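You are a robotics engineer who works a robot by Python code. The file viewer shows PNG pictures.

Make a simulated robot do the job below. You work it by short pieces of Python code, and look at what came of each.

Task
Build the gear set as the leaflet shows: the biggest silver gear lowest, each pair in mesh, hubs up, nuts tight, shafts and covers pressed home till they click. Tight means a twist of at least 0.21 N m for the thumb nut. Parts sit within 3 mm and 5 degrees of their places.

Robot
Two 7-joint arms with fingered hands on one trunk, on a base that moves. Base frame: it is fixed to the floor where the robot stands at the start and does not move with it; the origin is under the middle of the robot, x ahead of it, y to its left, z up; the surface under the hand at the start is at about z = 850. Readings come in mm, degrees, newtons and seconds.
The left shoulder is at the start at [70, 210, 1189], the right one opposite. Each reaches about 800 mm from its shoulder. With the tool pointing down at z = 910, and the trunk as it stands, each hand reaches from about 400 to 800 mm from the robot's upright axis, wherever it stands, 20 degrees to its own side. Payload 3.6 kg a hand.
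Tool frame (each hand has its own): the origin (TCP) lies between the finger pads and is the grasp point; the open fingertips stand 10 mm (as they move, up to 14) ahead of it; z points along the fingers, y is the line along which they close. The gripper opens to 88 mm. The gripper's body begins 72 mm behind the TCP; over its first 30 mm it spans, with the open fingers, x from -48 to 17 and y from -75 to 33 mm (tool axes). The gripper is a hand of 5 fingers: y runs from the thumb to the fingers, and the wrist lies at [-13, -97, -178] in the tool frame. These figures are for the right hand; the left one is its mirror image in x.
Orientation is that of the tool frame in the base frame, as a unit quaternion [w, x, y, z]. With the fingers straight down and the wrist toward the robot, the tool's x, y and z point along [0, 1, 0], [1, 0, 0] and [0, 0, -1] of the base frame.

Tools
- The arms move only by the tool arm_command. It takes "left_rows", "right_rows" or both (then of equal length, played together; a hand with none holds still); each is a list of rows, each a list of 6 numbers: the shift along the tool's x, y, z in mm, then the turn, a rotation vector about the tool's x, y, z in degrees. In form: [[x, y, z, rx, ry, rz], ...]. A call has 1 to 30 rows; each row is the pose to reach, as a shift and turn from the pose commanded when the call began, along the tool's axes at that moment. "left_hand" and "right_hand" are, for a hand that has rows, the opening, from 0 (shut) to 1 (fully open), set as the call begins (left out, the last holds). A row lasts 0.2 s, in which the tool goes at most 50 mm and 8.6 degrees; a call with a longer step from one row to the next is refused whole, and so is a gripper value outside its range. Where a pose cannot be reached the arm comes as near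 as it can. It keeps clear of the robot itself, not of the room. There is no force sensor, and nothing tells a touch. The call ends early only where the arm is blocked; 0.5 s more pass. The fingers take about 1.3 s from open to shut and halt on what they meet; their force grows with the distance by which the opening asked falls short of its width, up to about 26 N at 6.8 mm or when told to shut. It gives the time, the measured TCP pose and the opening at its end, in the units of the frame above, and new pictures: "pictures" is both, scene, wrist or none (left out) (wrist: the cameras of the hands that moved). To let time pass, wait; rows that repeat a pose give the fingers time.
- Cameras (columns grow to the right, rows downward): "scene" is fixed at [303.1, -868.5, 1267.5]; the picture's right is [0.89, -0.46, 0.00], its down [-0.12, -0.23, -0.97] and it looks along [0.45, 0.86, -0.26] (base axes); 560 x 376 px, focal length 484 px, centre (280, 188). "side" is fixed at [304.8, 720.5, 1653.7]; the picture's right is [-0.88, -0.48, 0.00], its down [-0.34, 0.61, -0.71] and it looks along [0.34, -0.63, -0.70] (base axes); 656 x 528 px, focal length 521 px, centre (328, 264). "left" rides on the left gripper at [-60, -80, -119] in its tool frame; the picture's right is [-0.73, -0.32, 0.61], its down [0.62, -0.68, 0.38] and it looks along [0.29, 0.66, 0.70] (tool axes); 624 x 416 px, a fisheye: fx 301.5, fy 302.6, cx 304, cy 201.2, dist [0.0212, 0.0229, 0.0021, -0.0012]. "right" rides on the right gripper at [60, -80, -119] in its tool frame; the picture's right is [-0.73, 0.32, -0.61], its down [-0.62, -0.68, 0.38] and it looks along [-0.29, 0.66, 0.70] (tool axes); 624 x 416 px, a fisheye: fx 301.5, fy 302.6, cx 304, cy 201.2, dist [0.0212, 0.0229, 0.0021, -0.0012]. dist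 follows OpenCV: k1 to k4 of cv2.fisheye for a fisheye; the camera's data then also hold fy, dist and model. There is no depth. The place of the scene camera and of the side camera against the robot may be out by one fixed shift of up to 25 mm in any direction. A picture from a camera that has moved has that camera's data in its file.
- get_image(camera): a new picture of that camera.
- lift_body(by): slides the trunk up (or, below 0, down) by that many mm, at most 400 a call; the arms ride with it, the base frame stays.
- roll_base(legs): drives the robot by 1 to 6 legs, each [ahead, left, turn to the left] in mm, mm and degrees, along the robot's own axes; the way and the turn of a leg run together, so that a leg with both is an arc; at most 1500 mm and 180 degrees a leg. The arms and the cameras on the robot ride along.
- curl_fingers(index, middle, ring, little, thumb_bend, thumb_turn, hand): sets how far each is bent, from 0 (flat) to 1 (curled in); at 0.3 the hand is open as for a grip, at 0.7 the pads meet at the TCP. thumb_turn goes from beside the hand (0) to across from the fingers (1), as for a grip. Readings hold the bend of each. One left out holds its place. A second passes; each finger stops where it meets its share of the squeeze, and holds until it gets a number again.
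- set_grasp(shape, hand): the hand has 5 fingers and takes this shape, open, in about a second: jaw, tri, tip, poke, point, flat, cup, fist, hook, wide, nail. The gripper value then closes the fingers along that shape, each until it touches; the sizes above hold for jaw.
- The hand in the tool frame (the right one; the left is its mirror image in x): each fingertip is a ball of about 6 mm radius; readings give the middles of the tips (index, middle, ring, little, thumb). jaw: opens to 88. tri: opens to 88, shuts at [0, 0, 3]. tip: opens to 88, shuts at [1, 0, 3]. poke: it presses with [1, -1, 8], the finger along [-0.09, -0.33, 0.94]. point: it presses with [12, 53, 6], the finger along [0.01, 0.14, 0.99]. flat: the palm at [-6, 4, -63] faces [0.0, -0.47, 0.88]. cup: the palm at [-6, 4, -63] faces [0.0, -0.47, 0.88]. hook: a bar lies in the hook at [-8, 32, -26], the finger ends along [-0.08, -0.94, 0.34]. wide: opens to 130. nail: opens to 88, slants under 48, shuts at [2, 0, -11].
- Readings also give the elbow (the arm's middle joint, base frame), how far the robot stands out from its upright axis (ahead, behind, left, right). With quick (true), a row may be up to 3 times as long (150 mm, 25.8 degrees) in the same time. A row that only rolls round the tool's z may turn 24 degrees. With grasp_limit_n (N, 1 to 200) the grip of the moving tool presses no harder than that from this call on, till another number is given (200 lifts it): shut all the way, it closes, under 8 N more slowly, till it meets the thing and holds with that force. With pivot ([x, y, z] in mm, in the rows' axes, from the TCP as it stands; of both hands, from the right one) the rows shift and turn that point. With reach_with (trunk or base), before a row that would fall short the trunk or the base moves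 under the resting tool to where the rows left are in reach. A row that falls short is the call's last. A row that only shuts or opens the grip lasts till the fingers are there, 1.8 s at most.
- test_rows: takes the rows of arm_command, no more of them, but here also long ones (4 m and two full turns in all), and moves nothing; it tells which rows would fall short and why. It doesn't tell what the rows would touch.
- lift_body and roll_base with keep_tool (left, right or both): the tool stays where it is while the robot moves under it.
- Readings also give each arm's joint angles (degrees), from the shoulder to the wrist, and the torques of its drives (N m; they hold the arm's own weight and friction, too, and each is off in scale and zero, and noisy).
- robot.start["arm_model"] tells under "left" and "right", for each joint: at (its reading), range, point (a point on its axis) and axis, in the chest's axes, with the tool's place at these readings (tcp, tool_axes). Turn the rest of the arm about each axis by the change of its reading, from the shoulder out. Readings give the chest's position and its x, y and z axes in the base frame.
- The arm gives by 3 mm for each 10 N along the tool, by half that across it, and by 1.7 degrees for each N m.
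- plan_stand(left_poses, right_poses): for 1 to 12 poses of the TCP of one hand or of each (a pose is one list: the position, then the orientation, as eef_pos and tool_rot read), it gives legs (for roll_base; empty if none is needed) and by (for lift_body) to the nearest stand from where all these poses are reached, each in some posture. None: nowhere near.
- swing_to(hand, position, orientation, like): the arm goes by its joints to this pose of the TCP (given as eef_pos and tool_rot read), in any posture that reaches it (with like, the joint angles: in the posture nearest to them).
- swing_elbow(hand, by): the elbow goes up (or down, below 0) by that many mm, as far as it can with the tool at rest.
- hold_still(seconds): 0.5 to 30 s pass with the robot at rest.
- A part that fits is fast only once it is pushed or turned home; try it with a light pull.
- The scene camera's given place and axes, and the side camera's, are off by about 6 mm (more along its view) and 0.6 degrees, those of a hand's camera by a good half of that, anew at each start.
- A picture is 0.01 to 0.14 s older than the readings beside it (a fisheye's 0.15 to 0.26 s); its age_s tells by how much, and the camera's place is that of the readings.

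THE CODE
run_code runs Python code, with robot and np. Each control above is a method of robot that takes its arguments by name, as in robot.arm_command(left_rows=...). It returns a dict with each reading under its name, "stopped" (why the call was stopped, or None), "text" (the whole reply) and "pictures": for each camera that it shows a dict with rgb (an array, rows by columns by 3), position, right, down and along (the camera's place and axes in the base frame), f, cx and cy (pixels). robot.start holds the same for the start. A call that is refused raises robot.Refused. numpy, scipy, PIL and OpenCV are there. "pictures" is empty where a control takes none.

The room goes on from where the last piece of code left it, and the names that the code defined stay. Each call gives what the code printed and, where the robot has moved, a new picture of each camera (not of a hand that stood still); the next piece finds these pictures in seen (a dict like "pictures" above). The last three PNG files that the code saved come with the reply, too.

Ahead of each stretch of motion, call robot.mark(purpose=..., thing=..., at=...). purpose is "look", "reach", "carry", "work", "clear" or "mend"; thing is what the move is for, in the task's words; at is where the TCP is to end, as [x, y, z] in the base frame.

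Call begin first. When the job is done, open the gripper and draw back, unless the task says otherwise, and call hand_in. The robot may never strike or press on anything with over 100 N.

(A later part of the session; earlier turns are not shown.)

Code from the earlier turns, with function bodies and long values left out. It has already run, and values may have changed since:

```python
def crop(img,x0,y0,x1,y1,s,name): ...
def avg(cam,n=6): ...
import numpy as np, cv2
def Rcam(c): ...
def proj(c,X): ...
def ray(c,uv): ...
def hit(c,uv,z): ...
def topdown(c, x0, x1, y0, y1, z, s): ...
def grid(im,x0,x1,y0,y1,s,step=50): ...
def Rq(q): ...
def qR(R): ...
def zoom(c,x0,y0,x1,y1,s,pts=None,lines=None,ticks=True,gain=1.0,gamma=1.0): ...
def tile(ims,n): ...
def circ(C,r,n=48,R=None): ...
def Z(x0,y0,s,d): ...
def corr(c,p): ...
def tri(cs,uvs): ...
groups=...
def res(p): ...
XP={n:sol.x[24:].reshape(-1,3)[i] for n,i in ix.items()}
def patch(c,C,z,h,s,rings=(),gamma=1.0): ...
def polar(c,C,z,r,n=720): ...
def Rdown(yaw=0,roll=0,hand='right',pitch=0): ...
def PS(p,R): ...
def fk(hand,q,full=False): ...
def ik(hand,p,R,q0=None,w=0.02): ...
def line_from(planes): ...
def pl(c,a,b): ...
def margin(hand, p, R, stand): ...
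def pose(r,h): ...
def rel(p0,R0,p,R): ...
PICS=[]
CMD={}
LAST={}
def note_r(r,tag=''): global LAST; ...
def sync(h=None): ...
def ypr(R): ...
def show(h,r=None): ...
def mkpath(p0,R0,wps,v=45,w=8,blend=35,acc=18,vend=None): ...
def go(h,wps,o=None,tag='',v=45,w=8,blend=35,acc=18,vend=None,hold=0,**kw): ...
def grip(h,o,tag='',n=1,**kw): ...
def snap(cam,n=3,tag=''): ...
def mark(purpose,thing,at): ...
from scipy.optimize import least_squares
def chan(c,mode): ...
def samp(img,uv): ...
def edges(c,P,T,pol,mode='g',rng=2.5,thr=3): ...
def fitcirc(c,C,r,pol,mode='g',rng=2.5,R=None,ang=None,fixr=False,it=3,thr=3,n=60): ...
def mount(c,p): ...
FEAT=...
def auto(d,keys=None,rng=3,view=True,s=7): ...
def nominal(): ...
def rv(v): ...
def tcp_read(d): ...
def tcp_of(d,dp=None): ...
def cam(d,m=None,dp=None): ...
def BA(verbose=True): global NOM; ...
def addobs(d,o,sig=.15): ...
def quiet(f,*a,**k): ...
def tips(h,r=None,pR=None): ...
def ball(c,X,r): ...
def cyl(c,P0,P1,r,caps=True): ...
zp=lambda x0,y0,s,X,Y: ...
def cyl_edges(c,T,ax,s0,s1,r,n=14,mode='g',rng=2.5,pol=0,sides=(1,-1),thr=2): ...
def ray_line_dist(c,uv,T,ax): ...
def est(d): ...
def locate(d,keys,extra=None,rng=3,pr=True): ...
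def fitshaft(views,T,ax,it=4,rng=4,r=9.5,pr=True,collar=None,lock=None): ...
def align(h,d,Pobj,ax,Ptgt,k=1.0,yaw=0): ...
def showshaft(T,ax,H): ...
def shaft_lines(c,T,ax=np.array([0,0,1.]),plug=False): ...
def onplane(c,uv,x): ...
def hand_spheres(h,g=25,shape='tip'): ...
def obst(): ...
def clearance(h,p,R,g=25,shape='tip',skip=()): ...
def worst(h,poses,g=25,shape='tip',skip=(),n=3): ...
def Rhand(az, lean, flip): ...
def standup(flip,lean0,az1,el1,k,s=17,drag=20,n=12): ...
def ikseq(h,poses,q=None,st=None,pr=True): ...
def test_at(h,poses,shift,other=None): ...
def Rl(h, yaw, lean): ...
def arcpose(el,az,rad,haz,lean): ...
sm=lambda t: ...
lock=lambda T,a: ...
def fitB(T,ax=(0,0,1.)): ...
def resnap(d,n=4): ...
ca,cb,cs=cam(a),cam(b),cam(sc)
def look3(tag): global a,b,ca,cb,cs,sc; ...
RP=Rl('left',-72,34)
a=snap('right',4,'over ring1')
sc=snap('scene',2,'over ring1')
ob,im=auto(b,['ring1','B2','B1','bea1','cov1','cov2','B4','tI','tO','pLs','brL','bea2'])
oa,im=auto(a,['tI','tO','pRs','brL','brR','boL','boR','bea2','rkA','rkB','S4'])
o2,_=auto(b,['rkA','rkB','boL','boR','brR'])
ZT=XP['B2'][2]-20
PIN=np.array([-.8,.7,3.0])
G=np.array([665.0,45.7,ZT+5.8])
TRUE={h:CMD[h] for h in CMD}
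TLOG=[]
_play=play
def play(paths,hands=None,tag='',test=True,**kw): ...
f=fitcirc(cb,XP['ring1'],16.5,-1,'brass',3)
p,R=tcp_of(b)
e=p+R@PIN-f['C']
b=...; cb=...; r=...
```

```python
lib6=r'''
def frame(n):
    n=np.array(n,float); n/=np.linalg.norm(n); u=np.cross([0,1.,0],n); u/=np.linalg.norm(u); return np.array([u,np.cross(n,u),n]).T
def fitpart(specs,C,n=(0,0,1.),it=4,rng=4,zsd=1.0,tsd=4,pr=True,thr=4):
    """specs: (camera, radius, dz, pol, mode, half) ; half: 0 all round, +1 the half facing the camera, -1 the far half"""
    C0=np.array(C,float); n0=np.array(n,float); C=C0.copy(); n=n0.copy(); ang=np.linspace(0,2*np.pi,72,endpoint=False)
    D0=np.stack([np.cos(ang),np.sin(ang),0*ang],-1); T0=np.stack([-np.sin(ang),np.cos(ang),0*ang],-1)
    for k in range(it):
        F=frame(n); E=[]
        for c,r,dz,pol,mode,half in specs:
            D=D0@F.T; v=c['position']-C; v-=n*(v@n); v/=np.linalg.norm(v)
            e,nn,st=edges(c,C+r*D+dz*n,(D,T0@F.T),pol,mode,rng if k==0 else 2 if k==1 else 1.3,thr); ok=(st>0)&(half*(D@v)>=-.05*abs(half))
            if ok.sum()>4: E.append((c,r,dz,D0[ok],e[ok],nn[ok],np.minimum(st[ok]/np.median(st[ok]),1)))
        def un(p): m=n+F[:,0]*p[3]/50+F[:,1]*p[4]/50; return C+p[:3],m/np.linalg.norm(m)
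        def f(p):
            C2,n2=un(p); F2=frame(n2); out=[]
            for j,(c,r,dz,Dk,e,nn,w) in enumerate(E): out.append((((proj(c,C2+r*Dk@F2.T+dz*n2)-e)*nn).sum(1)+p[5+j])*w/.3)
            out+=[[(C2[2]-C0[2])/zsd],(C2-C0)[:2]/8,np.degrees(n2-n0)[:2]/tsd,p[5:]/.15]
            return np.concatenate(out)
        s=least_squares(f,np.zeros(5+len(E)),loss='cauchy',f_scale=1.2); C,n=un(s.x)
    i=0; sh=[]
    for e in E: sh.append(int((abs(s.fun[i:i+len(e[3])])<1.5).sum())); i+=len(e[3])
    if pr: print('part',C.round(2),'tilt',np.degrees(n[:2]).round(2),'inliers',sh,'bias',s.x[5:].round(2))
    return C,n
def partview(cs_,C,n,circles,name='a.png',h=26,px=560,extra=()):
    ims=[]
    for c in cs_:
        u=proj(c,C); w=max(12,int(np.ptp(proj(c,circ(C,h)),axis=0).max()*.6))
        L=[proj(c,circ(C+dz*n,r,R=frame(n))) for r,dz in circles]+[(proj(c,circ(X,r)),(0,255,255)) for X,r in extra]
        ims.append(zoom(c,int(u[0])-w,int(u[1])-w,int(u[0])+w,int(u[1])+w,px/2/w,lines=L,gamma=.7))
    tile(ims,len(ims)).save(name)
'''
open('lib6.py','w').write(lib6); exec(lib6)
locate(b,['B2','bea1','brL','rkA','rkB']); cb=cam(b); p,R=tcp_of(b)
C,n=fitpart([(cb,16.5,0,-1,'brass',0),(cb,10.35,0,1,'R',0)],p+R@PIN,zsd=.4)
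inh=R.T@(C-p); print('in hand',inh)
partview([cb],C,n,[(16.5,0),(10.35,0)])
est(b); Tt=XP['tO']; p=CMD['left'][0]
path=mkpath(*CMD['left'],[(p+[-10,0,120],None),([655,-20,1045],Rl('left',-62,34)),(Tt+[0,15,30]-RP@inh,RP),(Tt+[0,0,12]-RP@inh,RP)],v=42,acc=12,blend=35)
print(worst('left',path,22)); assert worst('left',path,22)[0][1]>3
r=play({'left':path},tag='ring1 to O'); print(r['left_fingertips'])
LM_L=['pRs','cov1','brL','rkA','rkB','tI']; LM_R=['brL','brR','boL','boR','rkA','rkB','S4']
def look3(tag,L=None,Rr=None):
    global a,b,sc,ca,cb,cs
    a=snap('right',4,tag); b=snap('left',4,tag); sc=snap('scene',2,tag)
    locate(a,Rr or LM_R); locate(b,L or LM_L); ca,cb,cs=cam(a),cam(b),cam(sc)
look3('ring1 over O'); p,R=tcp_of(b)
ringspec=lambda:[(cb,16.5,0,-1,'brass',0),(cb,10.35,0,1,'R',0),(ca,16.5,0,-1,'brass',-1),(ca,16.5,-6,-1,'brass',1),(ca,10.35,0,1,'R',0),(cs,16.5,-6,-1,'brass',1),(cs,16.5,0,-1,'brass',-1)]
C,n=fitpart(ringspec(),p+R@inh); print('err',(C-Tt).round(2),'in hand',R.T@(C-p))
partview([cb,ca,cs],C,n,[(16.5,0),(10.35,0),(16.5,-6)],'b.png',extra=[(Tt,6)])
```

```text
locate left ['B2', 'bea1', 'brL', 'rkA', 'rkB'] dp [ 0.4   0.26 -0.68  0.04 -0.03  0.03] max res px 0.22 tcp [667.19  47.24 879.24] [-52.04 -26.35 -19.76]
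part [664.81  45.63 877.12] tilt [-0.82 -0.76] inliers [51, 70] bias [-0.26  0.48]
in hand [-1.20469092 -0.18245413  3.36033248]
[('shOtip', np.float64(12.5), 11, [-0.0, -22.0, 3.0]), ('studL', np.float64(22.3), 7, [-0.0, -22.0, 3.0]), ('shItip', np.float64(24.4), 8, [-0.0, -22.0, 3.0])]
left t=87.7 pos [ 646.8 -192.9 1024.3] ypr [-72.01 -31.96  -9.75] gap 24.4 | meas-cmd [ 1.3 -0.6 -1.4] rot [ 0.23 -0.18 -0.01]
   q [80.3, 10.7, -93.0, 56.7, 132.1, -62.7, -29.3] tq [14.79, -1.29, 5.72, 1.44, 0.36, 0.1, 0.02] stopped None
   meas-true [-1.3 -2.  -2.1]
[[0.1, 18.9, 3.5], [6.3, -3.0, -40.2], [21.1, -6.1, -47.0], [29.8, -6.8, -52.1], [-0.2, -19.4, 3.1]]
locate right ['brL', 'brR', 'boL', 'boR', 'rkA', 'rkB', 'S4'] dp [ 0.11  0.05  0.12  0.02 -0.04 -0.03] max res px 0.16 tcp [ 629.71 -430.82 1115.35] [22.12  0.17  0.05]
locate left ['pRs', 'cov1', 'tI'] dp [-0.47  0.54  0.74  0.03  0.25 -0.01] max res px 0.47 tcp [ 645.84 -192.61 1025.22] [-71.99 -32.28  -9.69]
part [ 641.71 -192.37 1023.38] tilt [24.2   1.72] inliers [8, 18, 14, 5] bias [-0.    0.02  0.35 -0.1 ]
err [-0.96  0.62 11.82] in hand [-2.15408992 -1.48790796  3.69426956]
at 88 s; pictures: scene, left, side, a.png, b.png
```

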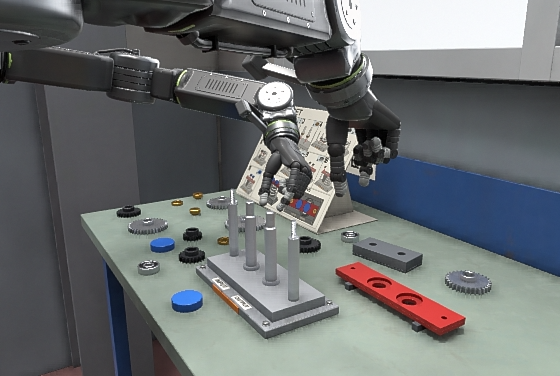

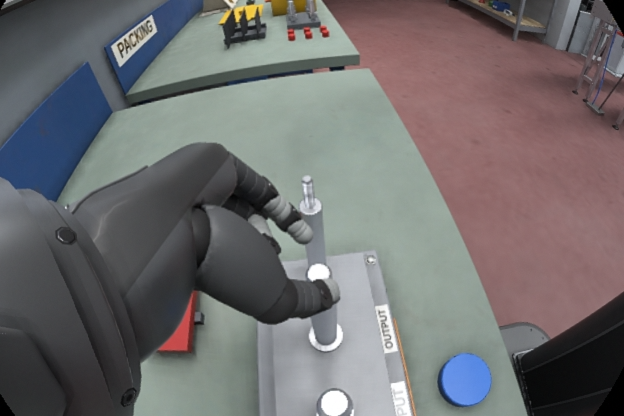

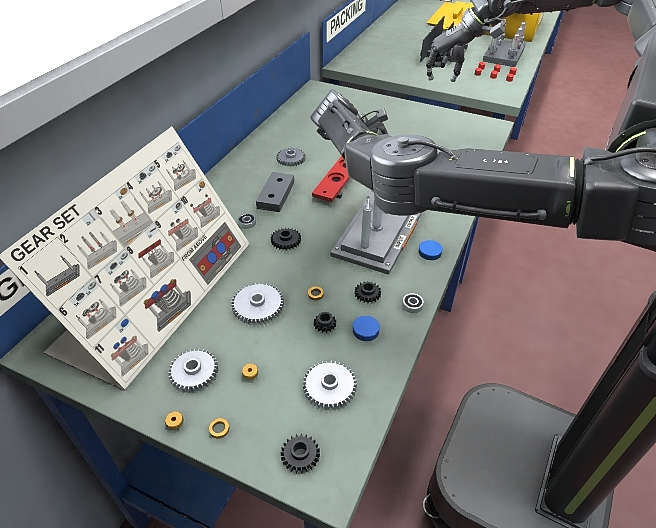

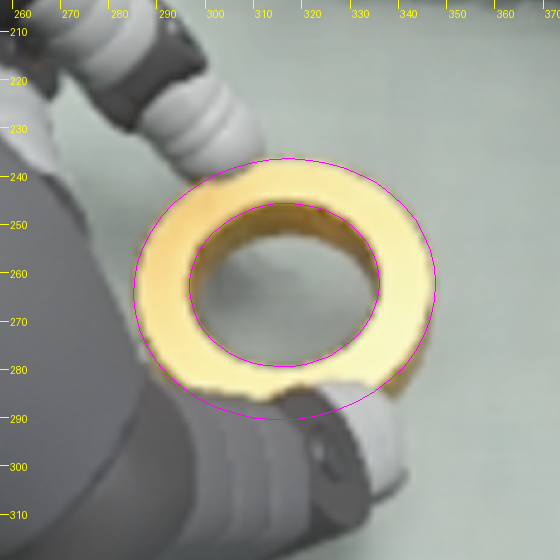

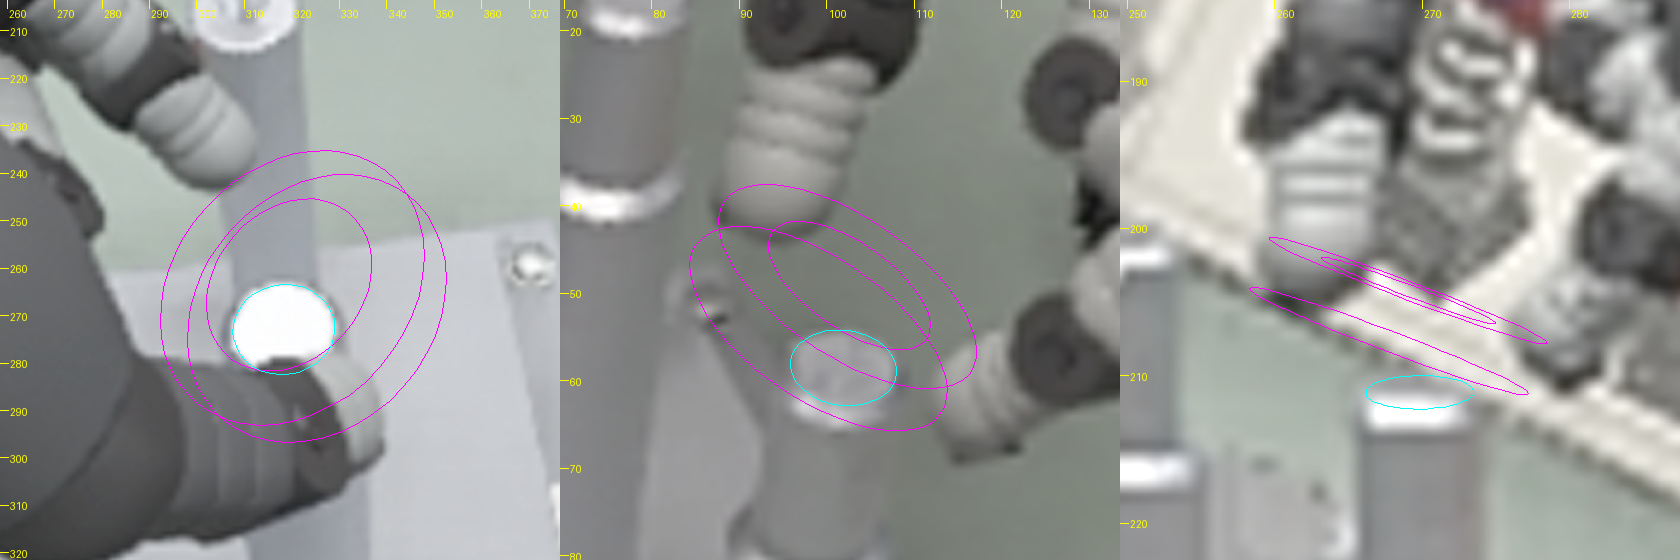

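```python
sd_=snap('side',2,'ring1 fell'); cd=cam(sd_)
X=hit(cd,np.array([315.5,291.5]),XP['ring1'][2]); f=fitcirc(cd,X,10.2,1,'brass',3); print(f['C'],f['r'],f['share'])
XP['ring1old']=XP['ring1'].copy()
for d in PICS:
    for kk in ('obs','sig'):
        if 'ring1' in d.get(kk,{}): d[kk]['ring1old']=d[kk].pop('ring1')
groups[2]=['ring1old','ring2']
XP['ring1']=f['C'].copy()
o,im=auto(sd_,['B1','B2','S1','S2','S3','B3','ring2','nut1','nut2','bea1','cov2','B4'])
G=XP['ring1']; Rn=Rdown(-45)
mark('mend','brass spacer',[G[0],G[1],ZT+8])
est(b); p=CMD['left'][0]
path=mkpath(*CMD['left'],[(p+[0,15,28],None),([670,30,1040],Rl('left',-55,10)),([G[0],G[1],ZT+45],Rn)],v=45,acc=14,blend=40)
print(worst('left',path,22)); assert worst('left',path,22)[0][1]>3
r=play({'left':path},tag='to ring1 again')
r=note_r(robot.set_grasp(shape='nail',hand='left'),'nail'); print(r['left_fingertips'],r['left_bend'])
b=snap('left',4,'over ring1'); locate(b,['B2','bea1','brL','rkA','rkB','B1']); cb=cam(b)
f=fitcirc(cb,XP['ring1'],16.5,-1,'brass',3); print(f['C'],f['r'],f['share'])
```

```text
[671.85836585  95.9885618  858.31721756] 9.608211995151732 1.0
B1 d [0.3 0.2] r 9.8 rms 0.12 share 0.93 
B2 d [-0.  -0.1] r 9.88 rms 0.11 share 1.0 
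S1 d [-0.   0.1] r 10.25 rms 0.12 share 1.0 
S2 d [-0.2 -0. ] r 10.19 rms 0.15 share 1.0 
S3 d [ 0.2 -0.2] r 10.26 rms 0.15 share 1.0 
B3 d [-0.2  0.1] r 10.52 rms 0.16 share 0.95 
ring2 d [0. 0.] r 9.91 rms 0.14 share 1.0 
nut1 d [-0.1 -0.1] r 3.86 rms 0.12 share 1.0 
nut2 d [ 0.1 -0.1] r 3.97 rms 0.1 share 1.0 
bea1 d [-0.3  0. ] r 17.18 rms 0.15 share 1.0 
cov2 d [-0.2  1.1] r 24.5 rms 0.2 share 0.95 
B4 d [ 0.2 -0. ] r 9.87 rms 0.1 share 1.0 
[('shOtip', np.float64(19.4), 0, [-1.0, 22.0, 3.0]), ('studL', np.float64(26.6), 4, [-0.0, -22.0, 3.0]), ('shItip', np.float64(30.7), 2, [-0.0, -22.0, 3.0])]
left t=90.7 pos [671.7  95.5 898.8] ypr [-4.497e+01  1.100e-01  4.000e-02] gap 24.4 | meas-cmd [-0.2 -0.5  1.4] rot [ 0.04 -0.11  0.03]
   q [80.8, 51.9, -113.2, 90.7, 87.3, -22.8, -6.2] tq [11.09, 0.74, 5.79, 0.94, -0.05, 0.42, 0.04] stopped None
   meas-true [-2.4 -2.2  0.2]
[[-0.6, 47.3, 2.9], [6.3, -3.0, -40.2], [21.1, -6.1, -47.0], [29.8, -6.8, -52.1], [0.2, -48.0, 1.8]] [0.32, 0.93, 0.95, 0.96, 0.34, 0.98]
locate left ['B2', 'brL', 'rkA', 'rkB'] dp [ 0.01  1.31  0.04 -0.02 -0.04  0.07] max res px 0.2 tcp [671.9   96.99 898.93] [-4.486e+01  9.000e-02  3.000e-02]
[671.99437217  95.78151016 858.31721756] 16.260752877243082 1.0
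at 92 s; pictures: scene, left, side
```

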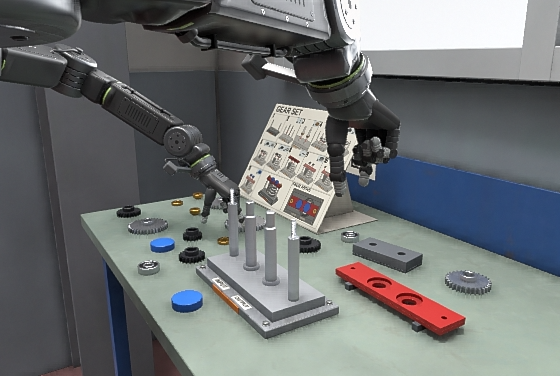

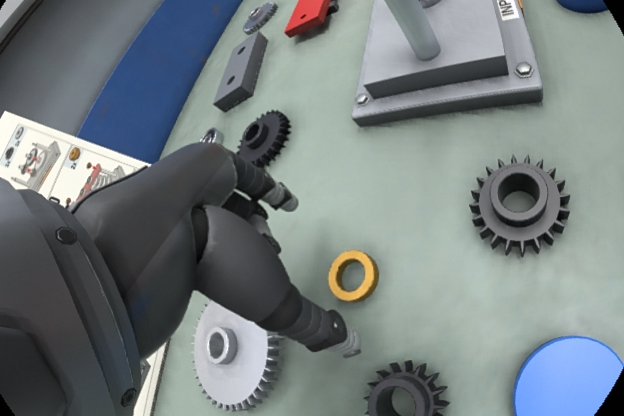

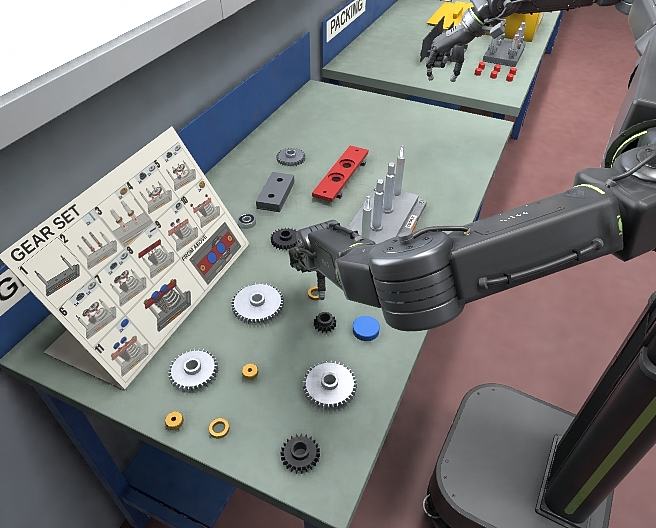

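```python
XP['ring1']=f['C'].copy(); G=XP['ring1']; est(b)
r=go('left',[([G[0],G[1],ZT+20],Rn)],o=0.49,v=12,acc=6,hold=2,tag='down ring1'); print(r['left_fingertips'],r['left_bend'])
b=snap('left',4,'near ring1'); sc=snap('scene',2,'near ring1'); locate(b,['B2','bea1','brL','rkA','rkB','B1']); cb=cam(b); cs=cam(sc)
f=fitcirc(cb,XP['ring1'],16.5,-1,'brass',3); print(f['C'],f['r'],f['share'])
zoom(cb,230,170,390,350,6,lines=[ball(cb,X,6) for X in tips('left',pR=tcp_of(b))[[0,4]]],gamma=.7).save('a.png')
zoom(cs,195,190,265,255,12,lines=[ball(cs,X,6) for X in tips('left',pR=tcp_of(b))[[0,4]]],gamma=.7).save('b.png')
```

```text
left t=93.0 pos [672.9  96.3 872.4] ypr [-4.497e+01  1.100e-01  4.000e-02] gap 43.2 | meas-cmd [0.9 0.5 0. ] rot [ 0.04 -0.11  0.03]
   q [77.0, 49.7, -112.8, 86.8, 87.9, -20.2, -8.3] tq [11.31, 0.22, 5.75, 0.82, -0.09, 0.41, 0.05] stopped None
   meas-true [-1.3 -0.2  0.4]
[[-0.2, 27.0, -11.1], [8.5, -2.3, -39.6], [21.1, -6.1, -47.0], [29.8, -6.8, -52.1], [-0.1, -28.0, -12.6]] [0.58, 0.93, 0.95, 0.96, 0.38, 1.0]
locate left ['B2', 'rkA', 'rkB'] dp [ 0.5  -0.02 -0.04  0.01  0.02  0.04] max res px 0.06 tcp [672.86  95.64 872.05] [-4.488e+01  3.000e-02  2.000e-02]
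[672.12850072  95.87978851 858.31721756] 16.267160677257756 0.75
at 93 s; pictures: scene, left, side, a.png, b.png
```

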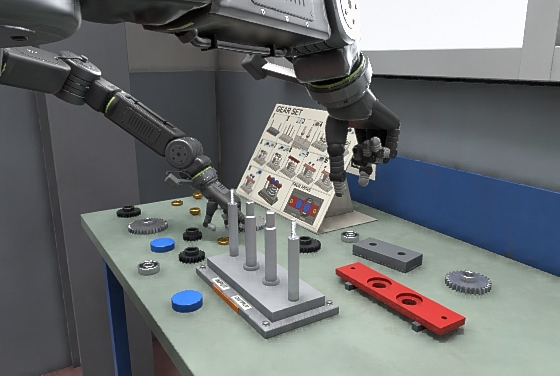

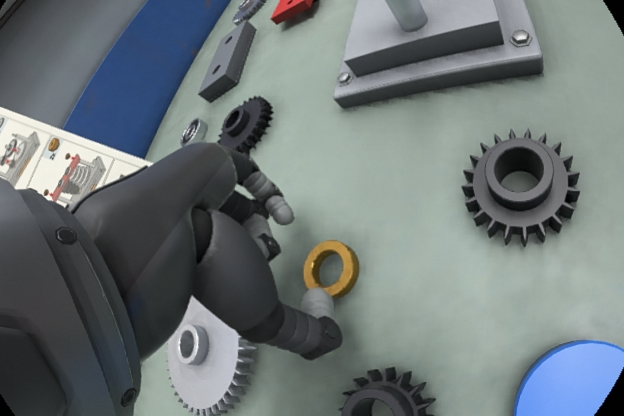

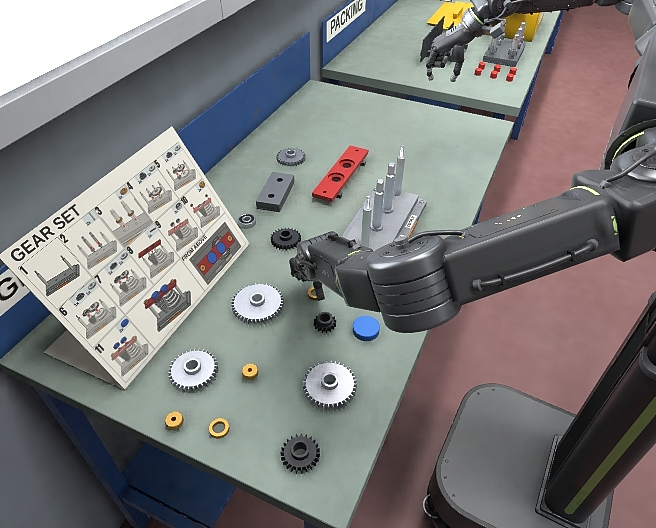

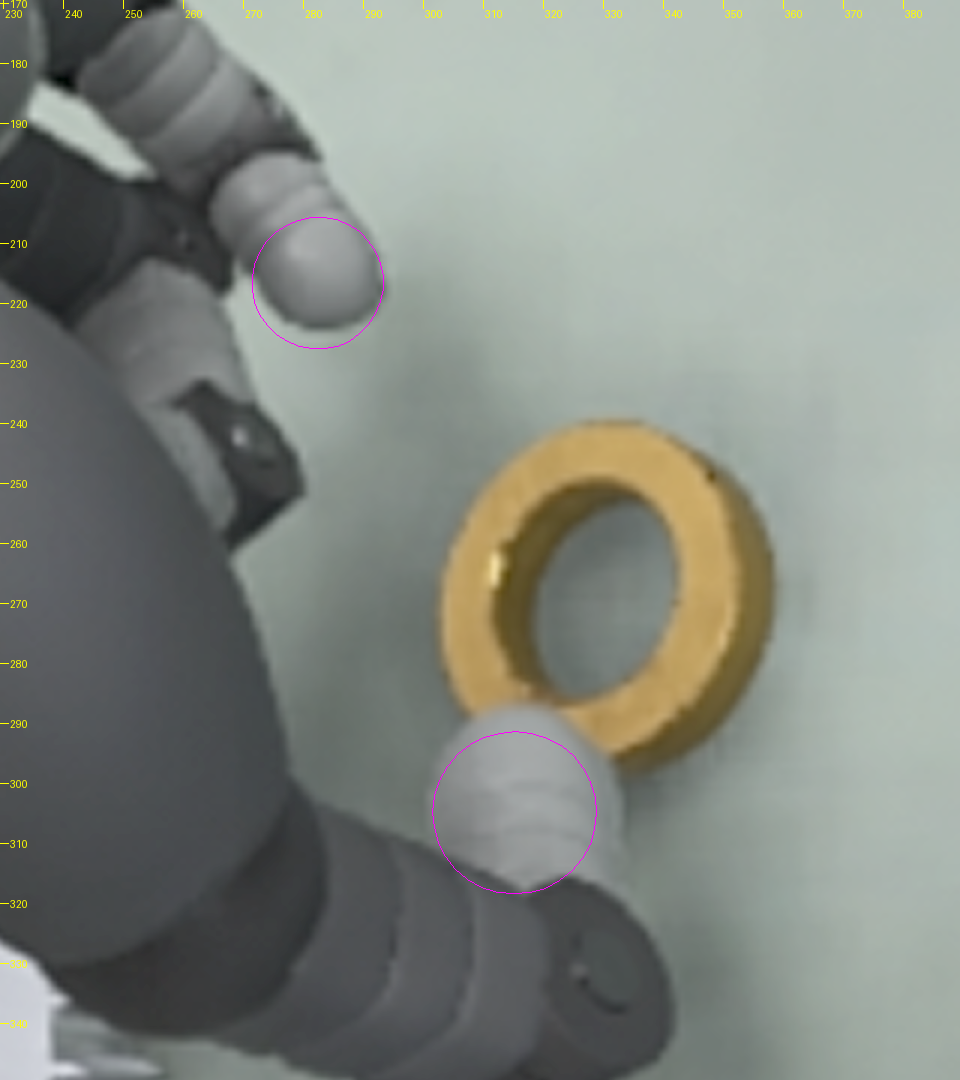

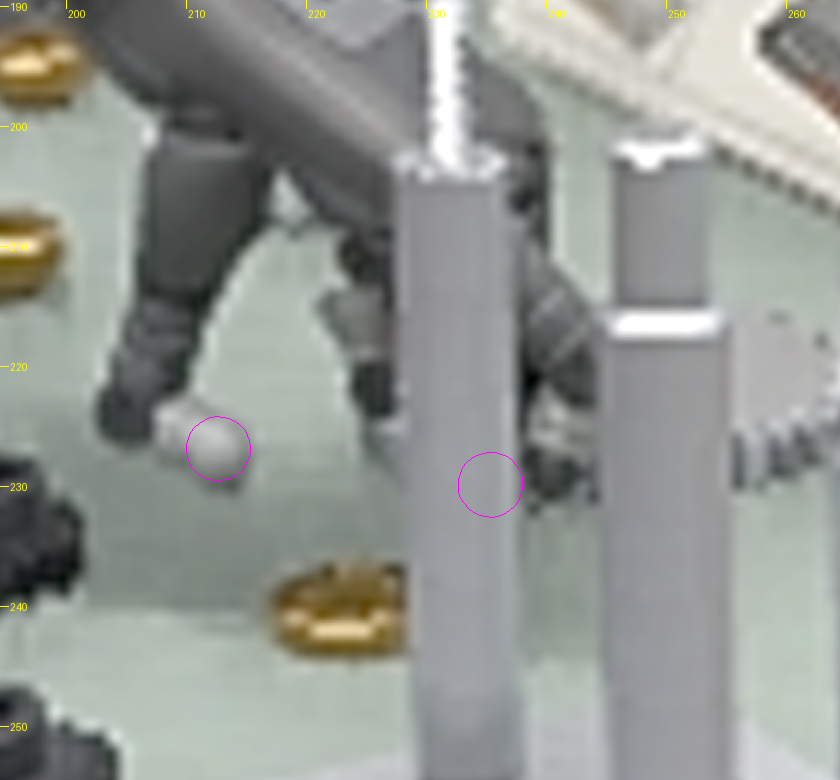

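```python
import inspect
a=snap('right',4,'r'); b=snap('left',4,'r'); sc=snap('scene',2,'r'); sd=snap('side',2,'r')
from PIL import Image
Image.fromarray(np.uint8(np.clip(b['rgb'],0,255))).resize((1248,832),Image.LANCZOS).save('a.png')
Image.fromarray(np.uint8(np.clip(sd['rgb'],0,255))).resize((1312,1056),Image.LANCZOS).save('b.png')
Image.fromarray(np.uint8(np.clip(sc['rgb'],0,255))).resize((1120,752),Image.LANCZOS).save('c.png')
print(LM_L,LM_R)
print({k:np.round(v,1) for k,v in XP.items()})
print(FEAT)
print(LAST['text'])
```

```text
['pRs', 'cov1', 'brL', 'rkA', 'rkB', 'tI'] ['brL', 'brR', 'boL', 'boR', 'rkA', 'rkB', 'S4']
{'B1': array([616.7, 156.6, 872.4]), 'B2': array([578.3,  43.2, 872.4]), 'B3': array([522.7, 409.2, 872.4]), 'B4': array([815.4, -17.2, 872.4]), 'S1': array([761. , 177. , 872.4]), 'S2': array([542.3, 275.5, 872.4]), 'S3': array([771.8, 366.5, 872.4]), 'S4': array([ 983.6, -314.1,  872.4]), 'bea1': array([485.4,  27.6, 864.6]), 'bea2': array([929.5, -26.4, 864.7]), 'boL': array([ 817.1, -266.2,  868.7]), 'boR': array([ 822.2, -336. ,  868.7]), 'brL': array([ 812.4, -196.3,  874.8]), 'brR': array([ 827.2, -405.8,  874.8]), 'cFL': array([582.4, -40.3, 884.3]), 'cFR': array([ 598.5, -282.5,  884.3]), 'cov1': array([ 510.7, -139.1,  864.5]), 'cov2': array([540.1, 131.4, 864.5]), 'hI': array([ 638.1, -123.1,  884.4]), 'hO': array([ 642.7, -193. ,  884.3]), 'nut1': array([678. , 323.1, 866.7]), 'nut2': array([733.1, 462.6, 866.7]), 'pLs': array([633.7, -53.3, 988.7]), 'pLt': array([ 633.7,  -53.3, 1017.4]), 'pRs': array([ 647.3, -262.6,  988.7]), 'pRt': array([ 647.2, -262.6, 1017.4]), 'ring1': array([672. ,  95.8, 858.3]), 'ring2': array([662.5, 435.7, 858.3]), 'sBR': array([ 708.3, -273.7,  868.6]), 'sFL': array([572.3, -42.2, 868.6]), 'sFR': array([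 588.2, -281.2,  868.6]), 'shA': array([ 919.6, -118.9, 1001.4]), 'shB': array([ 937.7, -186.4, 1001.3]), 'rkA': array([ 920.3, -119.2,  874.8]), 'rkB': array([ 938.6, -186.6,  874.8]), 'tI': array([ 638.2, -123.1, 1011.6]), 'tO': array([ 642.7, -193. , 1011.6]), 'ring1old': array([665.2,  45.8, 858.3])}
{'hI': (7.7, 1, 'g'), 'hO': (7.7, 1, 'g'), 'ring1': (10, 1, 'brass'), 'ring2': (10, 1, 'brass'), 'brL': (4.5, 1, 'R'), 'brR': (4.5, 1, 'R'), 'boL': (11, 1, 'R'), 'boR': (11, 1, 'R'), 'cov1': (25.7, -1, 'B'), 'cov2': (25.7, -1, 'B'), 'nut1': (4, 1, 'R'), 'nut2': (4, 1, 'R'), 'bea1': (17.5, 1, 'g'), 'bea2': (17.5, 1, 'g'), 'S1': (10, 1, 'log'), 'S2': (10, 1, 'log'), 'S3': (10, 1, 'log'), 'S4': (10, 1, 'log'), 'B1': (10, 1, 'log'), 'B2': (10, 1, 'log'), 'B3': (10, 1, 'log'), 'B4': (10, 1, 'log'), 'rkA': (7.7, 1, 'g'), 'rkB': (7.7, 1, 'g'), 'tI': (6, -1, 'g'), 'pRs': (9, -1, 'g'), 'pLs': (9, -1, 'g'), 'tO': (6, -1, 'g')}
time: 93.0
left_eef_pos: [672.9, 96.3, 872.4]
left_tool_rot: [0.0, 0.924, 0.383, 0.001]
left_finger_gap: 43.2
left_shape: nail
left_bend: [0.58, 0.93, 0.95, 0.96, 0.38, 1.0]
left_fingertips: [[-0.2, 27.0, -11.1], [8.5, -2.3, -39.6], [21.1, -6.1, -47.0], [29.8, -6.8, -52.1], [-0.1, -28.0, -12.6]]
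left_joint angles: [77.0, 49.7, -112.8, 86.8, 87.9, -20.2, -8.3]
left_joint torques: [11.31, 0.22, 5.75, 0.82, -0.09, 0.41, 0.05]
left_elbow: [406.6, 310.7, 1210.7]
right_eef_pos: [629.7, -429.1, 1115.7]
right_tool_rot: [0.001, 0.558, 0.83, 0.001]
right_finger_gap: 36.2
right_shape: tip
right_bend: [0.53, 0.93, 0.95, 0.96, 0.55, 1.0]
right_fingertips: [[-0.4, 23.9, 3.7], [-7.7, -3.4, -39.5], [-20.9, -6.1, -47.0], [-31.6, -6.9, -52.0], [-0.1, -25.0, 2.4]]
right_joint angles: [121.7, 76.6, -121.9, 113.2, -93.5, 50.2, -164.2]
right_joint torques: [8.33, -4.44, 6.03, -0.72, -0.03, -0.44, -0.01]
right_elbow: [282.7, -618.8, 1308.4]
left joints allow a turn about the tool's z of: [0.0, 0.0]
trunk travel left (down, up): [-806.0, 134.0]
robot x, y, heading: [128.9, -116.1, -0.7]
stands out: [595.0, 267.0, 500.0, 573.0]
chest position: [129.7, -112.7, 1273.1]
chest axes: [[1.0, -0.0044, -0.0026], [0.0044, 1.0, 0.0003], [0.0026, -0.0003, 1.0]]
<lambda> (x0, y0, s, X, Y)
at 93 s; pictures: a.png, b.png, c.png
```

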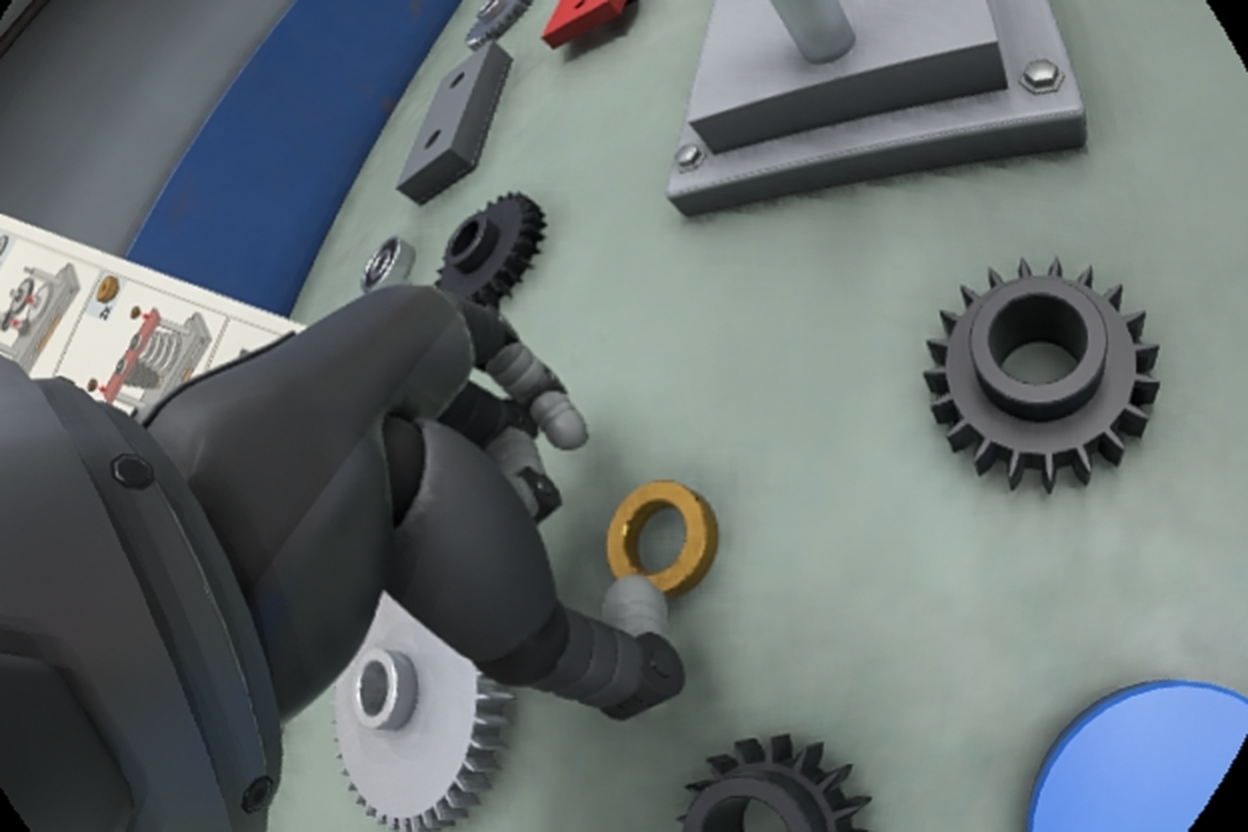

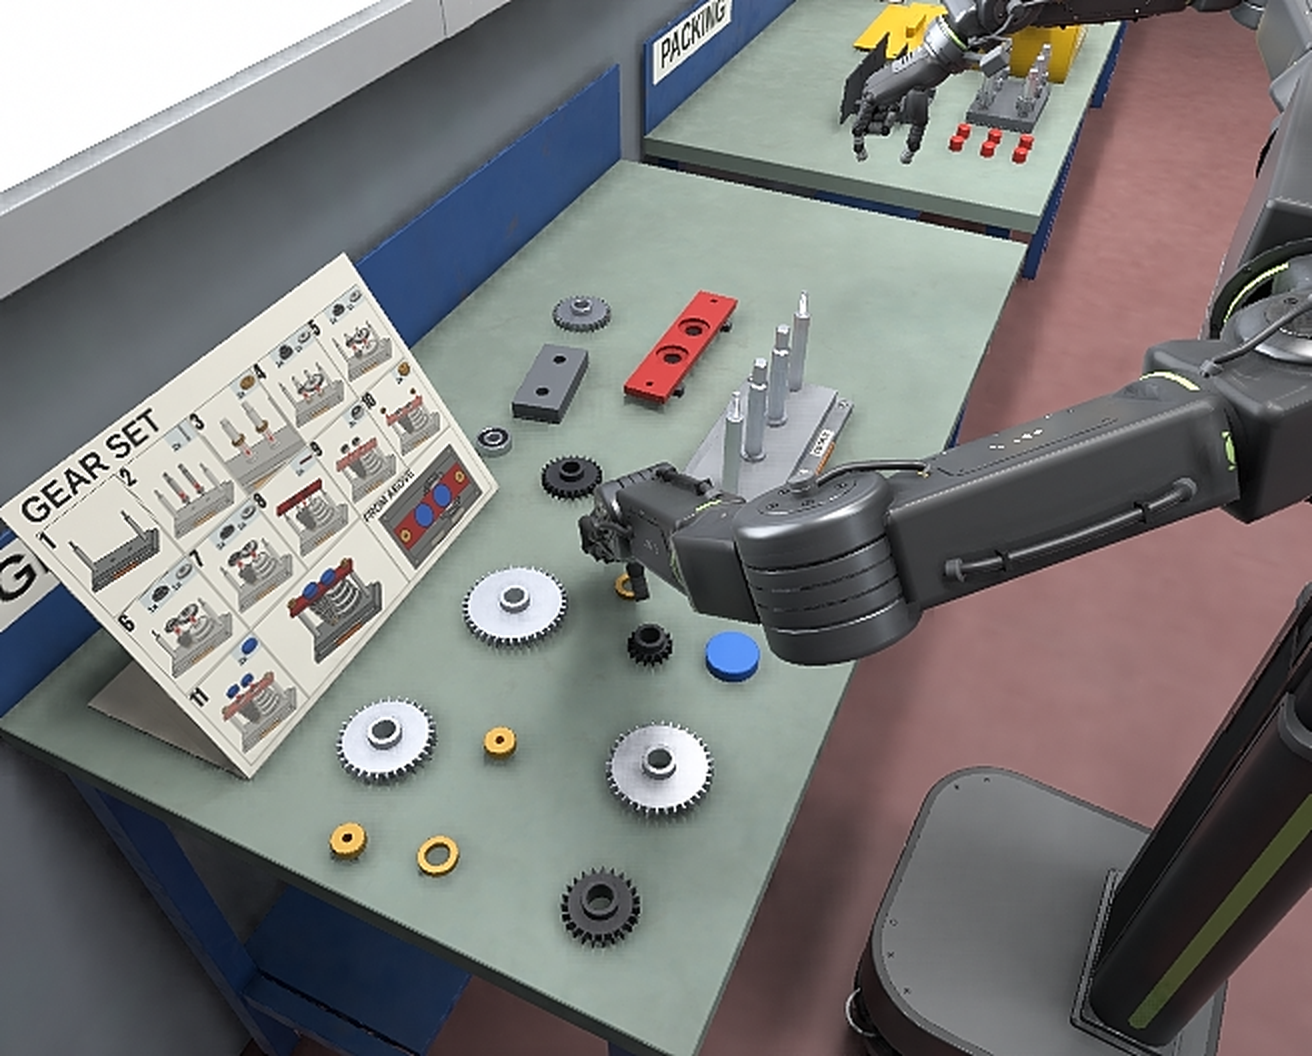

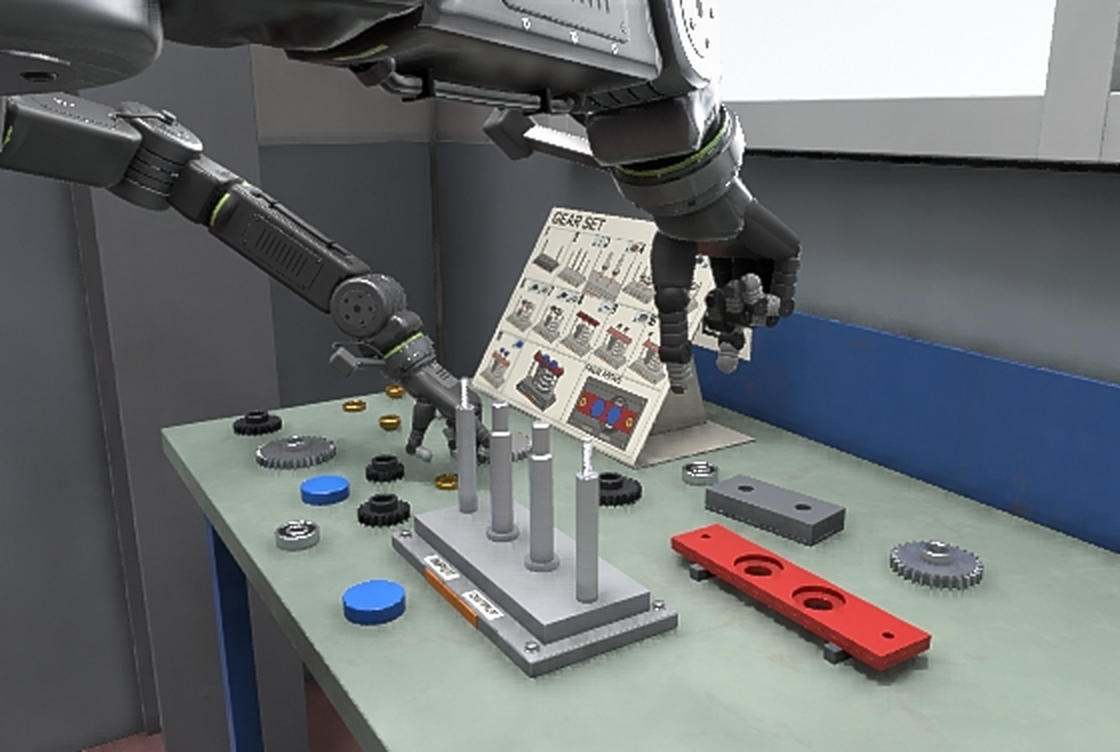

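```python
locate(b,['ring1','B2','cov2','B4','S1','B1']); est(b)
Rn=Rdown(-45)
C=XP['ring1'].copy(); 
mid=np.array([-0.15,-0.5,0])
p=C-Rn@mid; p[2]=ZT-4.0
print(p)
mark('mend','brass spacer',p)
r=go('left',[(p,Rn)],None,'down ring1',v=10,acc=6)
show('left')
b=snap('left',4,'r'); locate(b,['ring1','B2','cov2','B4','S1','B1'])
cb=cam(b); u=proj(cb,XP['ring1'])
zoom(cb,int(u[0])-70,int(u[1])-70,int(u[0])+70,int(u[1])+70,6).save('a.png')
```

```text
locate left ['ring1', 'B2', 'B4', 'S1'] dp [0.51 0.   0.01 0.02 0.   0.04] max res px 0.13 tcp [672.86  95.66 872.11] [-4.487e+01  5.000e-02  3.000e-02]
[672.45399158  95.53402278 848.37761101]
left t=94.3 pos [672.6  94.7 849. ] ypr [-4.497e+01  1.100e-01  4.000e-02] gap 43.5 | meas-cmd [ 0.1 -0.8  0.6] rot [ 0.04 -0.11  0.03]
   q [75.6, 47.7, -114.7, 83.8, 90.2, -17.2, -10.5] tq [11.48, 0.26, 5.49, 0.63, -0.09, 0.45, 0.08] stopped None
   meas-true [-1.2 -1.7  0.7]
left t=94.3 pos [672.6  94.7 849. ] ypr [-4.497e+01  1.100e-01  4.000e-02] gap 43.5 | meas-cmd [ 0.1 -0.8  0.6] rot [ 0.04 -0.11  0.03]
   q [75.6, 47.7, -114.7, 83.8, 90.2, -17.2, -10.5] tq [11.48, 0.26, 5.49, 0.63, -0.09, 0.45, 0.08] stopped None
locate left ['ring1', 'B2', 'B4'] dp [ 0.97  0.61  1.49 -0.03  0.    0.03] max res px 0.16 tcp [672.62  95.23 850.48] [-4.49e+01  5.00e-02  1.00e-02]
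at 94 s; pictures: scene, left, side, a.png
```

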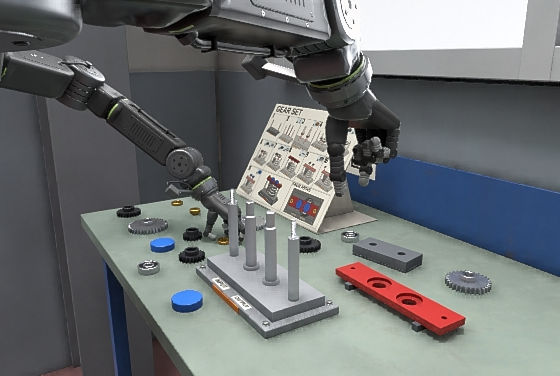

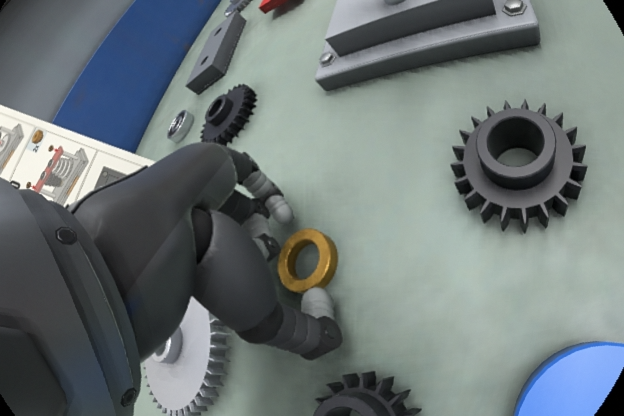

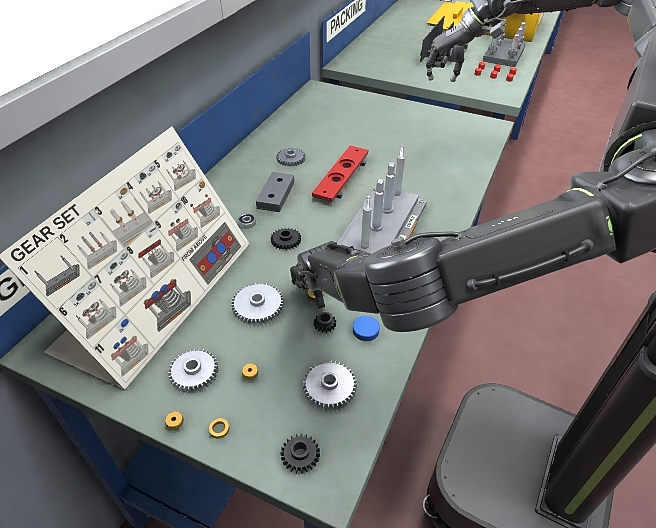

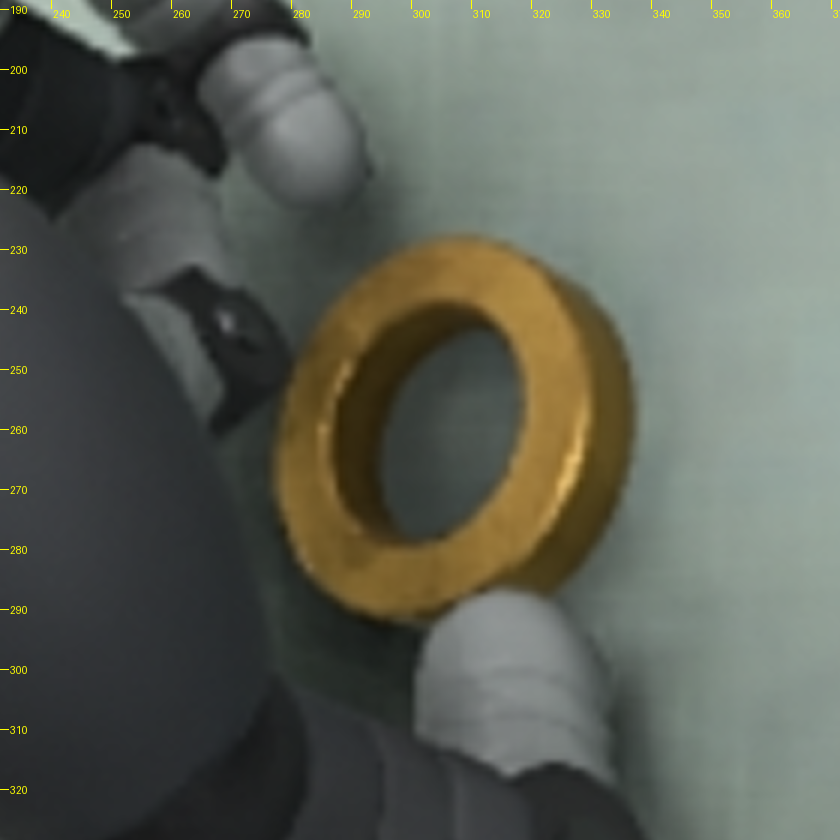

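```python
print(LAST['left_fingertips'],LAST['left_bend'],b.get('age_s'))
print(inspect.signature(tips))
T=tips('left',pR=tcp_of(b)); print(np.round(T,1))
cb=cam(b)
zoom(cb,260,180,350,340,6,lines=[ball(cb,T[0],6),ball(cb,T[4],6)]).save('a.png')
print(CMD['left'][0],TRUE['left'][0])
```

```text
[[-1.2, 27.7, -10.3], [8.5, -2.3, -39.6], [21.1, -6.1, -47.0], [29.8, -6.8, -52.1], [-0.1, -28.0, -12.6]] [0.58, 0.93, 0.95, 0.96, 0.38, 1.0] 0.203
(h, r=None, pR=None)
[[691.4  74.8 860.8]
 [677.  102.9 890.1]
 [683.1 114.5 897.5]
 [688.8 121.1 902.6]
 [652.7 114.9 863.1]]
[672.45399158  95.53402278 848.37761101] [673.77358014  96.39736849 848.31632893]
at 94 s; pictures: a.png
```

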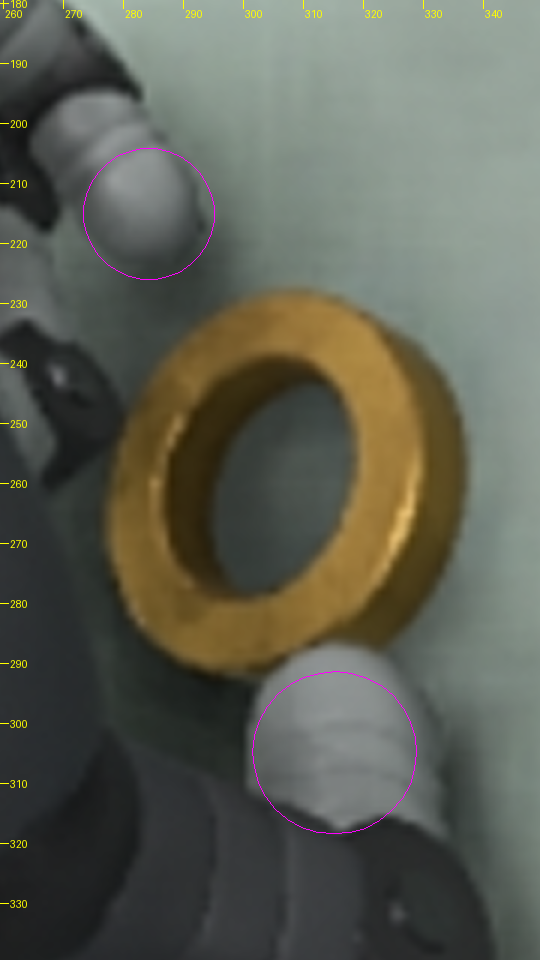

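```python
p=CMD['left'][0]+[0,0,-1.0]
r=go('left',[(p,Rn)],0.0,'shut ring1',hold=4,grasp_limit_n=5)
print(LAST['left_fingertips'],LAST['left_bend'],LAST['left_finger_gap'])
b=snap('left',4,'r'); locate(b,['B2','cov2','B4','S1','B1'])
cb=cam(b); T=tips('left',pR=tcp_of(b)); print(np.round(T,1))
zoom(cb,250,190,370,330,6,lines=[ball(cb,T[0],6),ball(cb,T[4],6)]).save('a.png')
```

```text
left t=96.1 pos [672.4  94.3 848.5] ypr [-4.497e+01  1.100e-01  4.000e-02] gap 27.4 | meas-cmd [-0.1 -1.2  1.1] rot [ 0.04 -0.11  0.03]
   q [75.5, 47.5, -114.7, 83.8, 90.0, -17.2, -10.3] tq [11.54, 0.51, 5.27, 0.86, -0.02, 0.31, 0.02] stopped None
   meas-true [-1.4 -2.1  1.2]
[[-0.7, 19.1, -9.6], [8.1, -2.2, -46.7], [21.4, -6.1, -51.6], [31.2, -5.8, -56.7], [-2.7, -21.0, -10.9]] [0.69, 0.99, 1.0, 1.0, 0.5, 1.0] 27.4
locate left ['B2', 'B4'] dp [ 0.72  0.62 -0.13 -0.    0.01  0.05] max res px 0.09 tcp [672.22  94.82 848.36] [-4.489e+01  4.000e-02  6.000e-02]
[[685.2  80.8 858. ]
 [676.3 102.1 895.1]
 [683.  114.2 900. ]
 [690.1 121.  905.1]
 [655.4 107.7 859.3]]
at 96 s; pictures: scene, left, side, a.png
```

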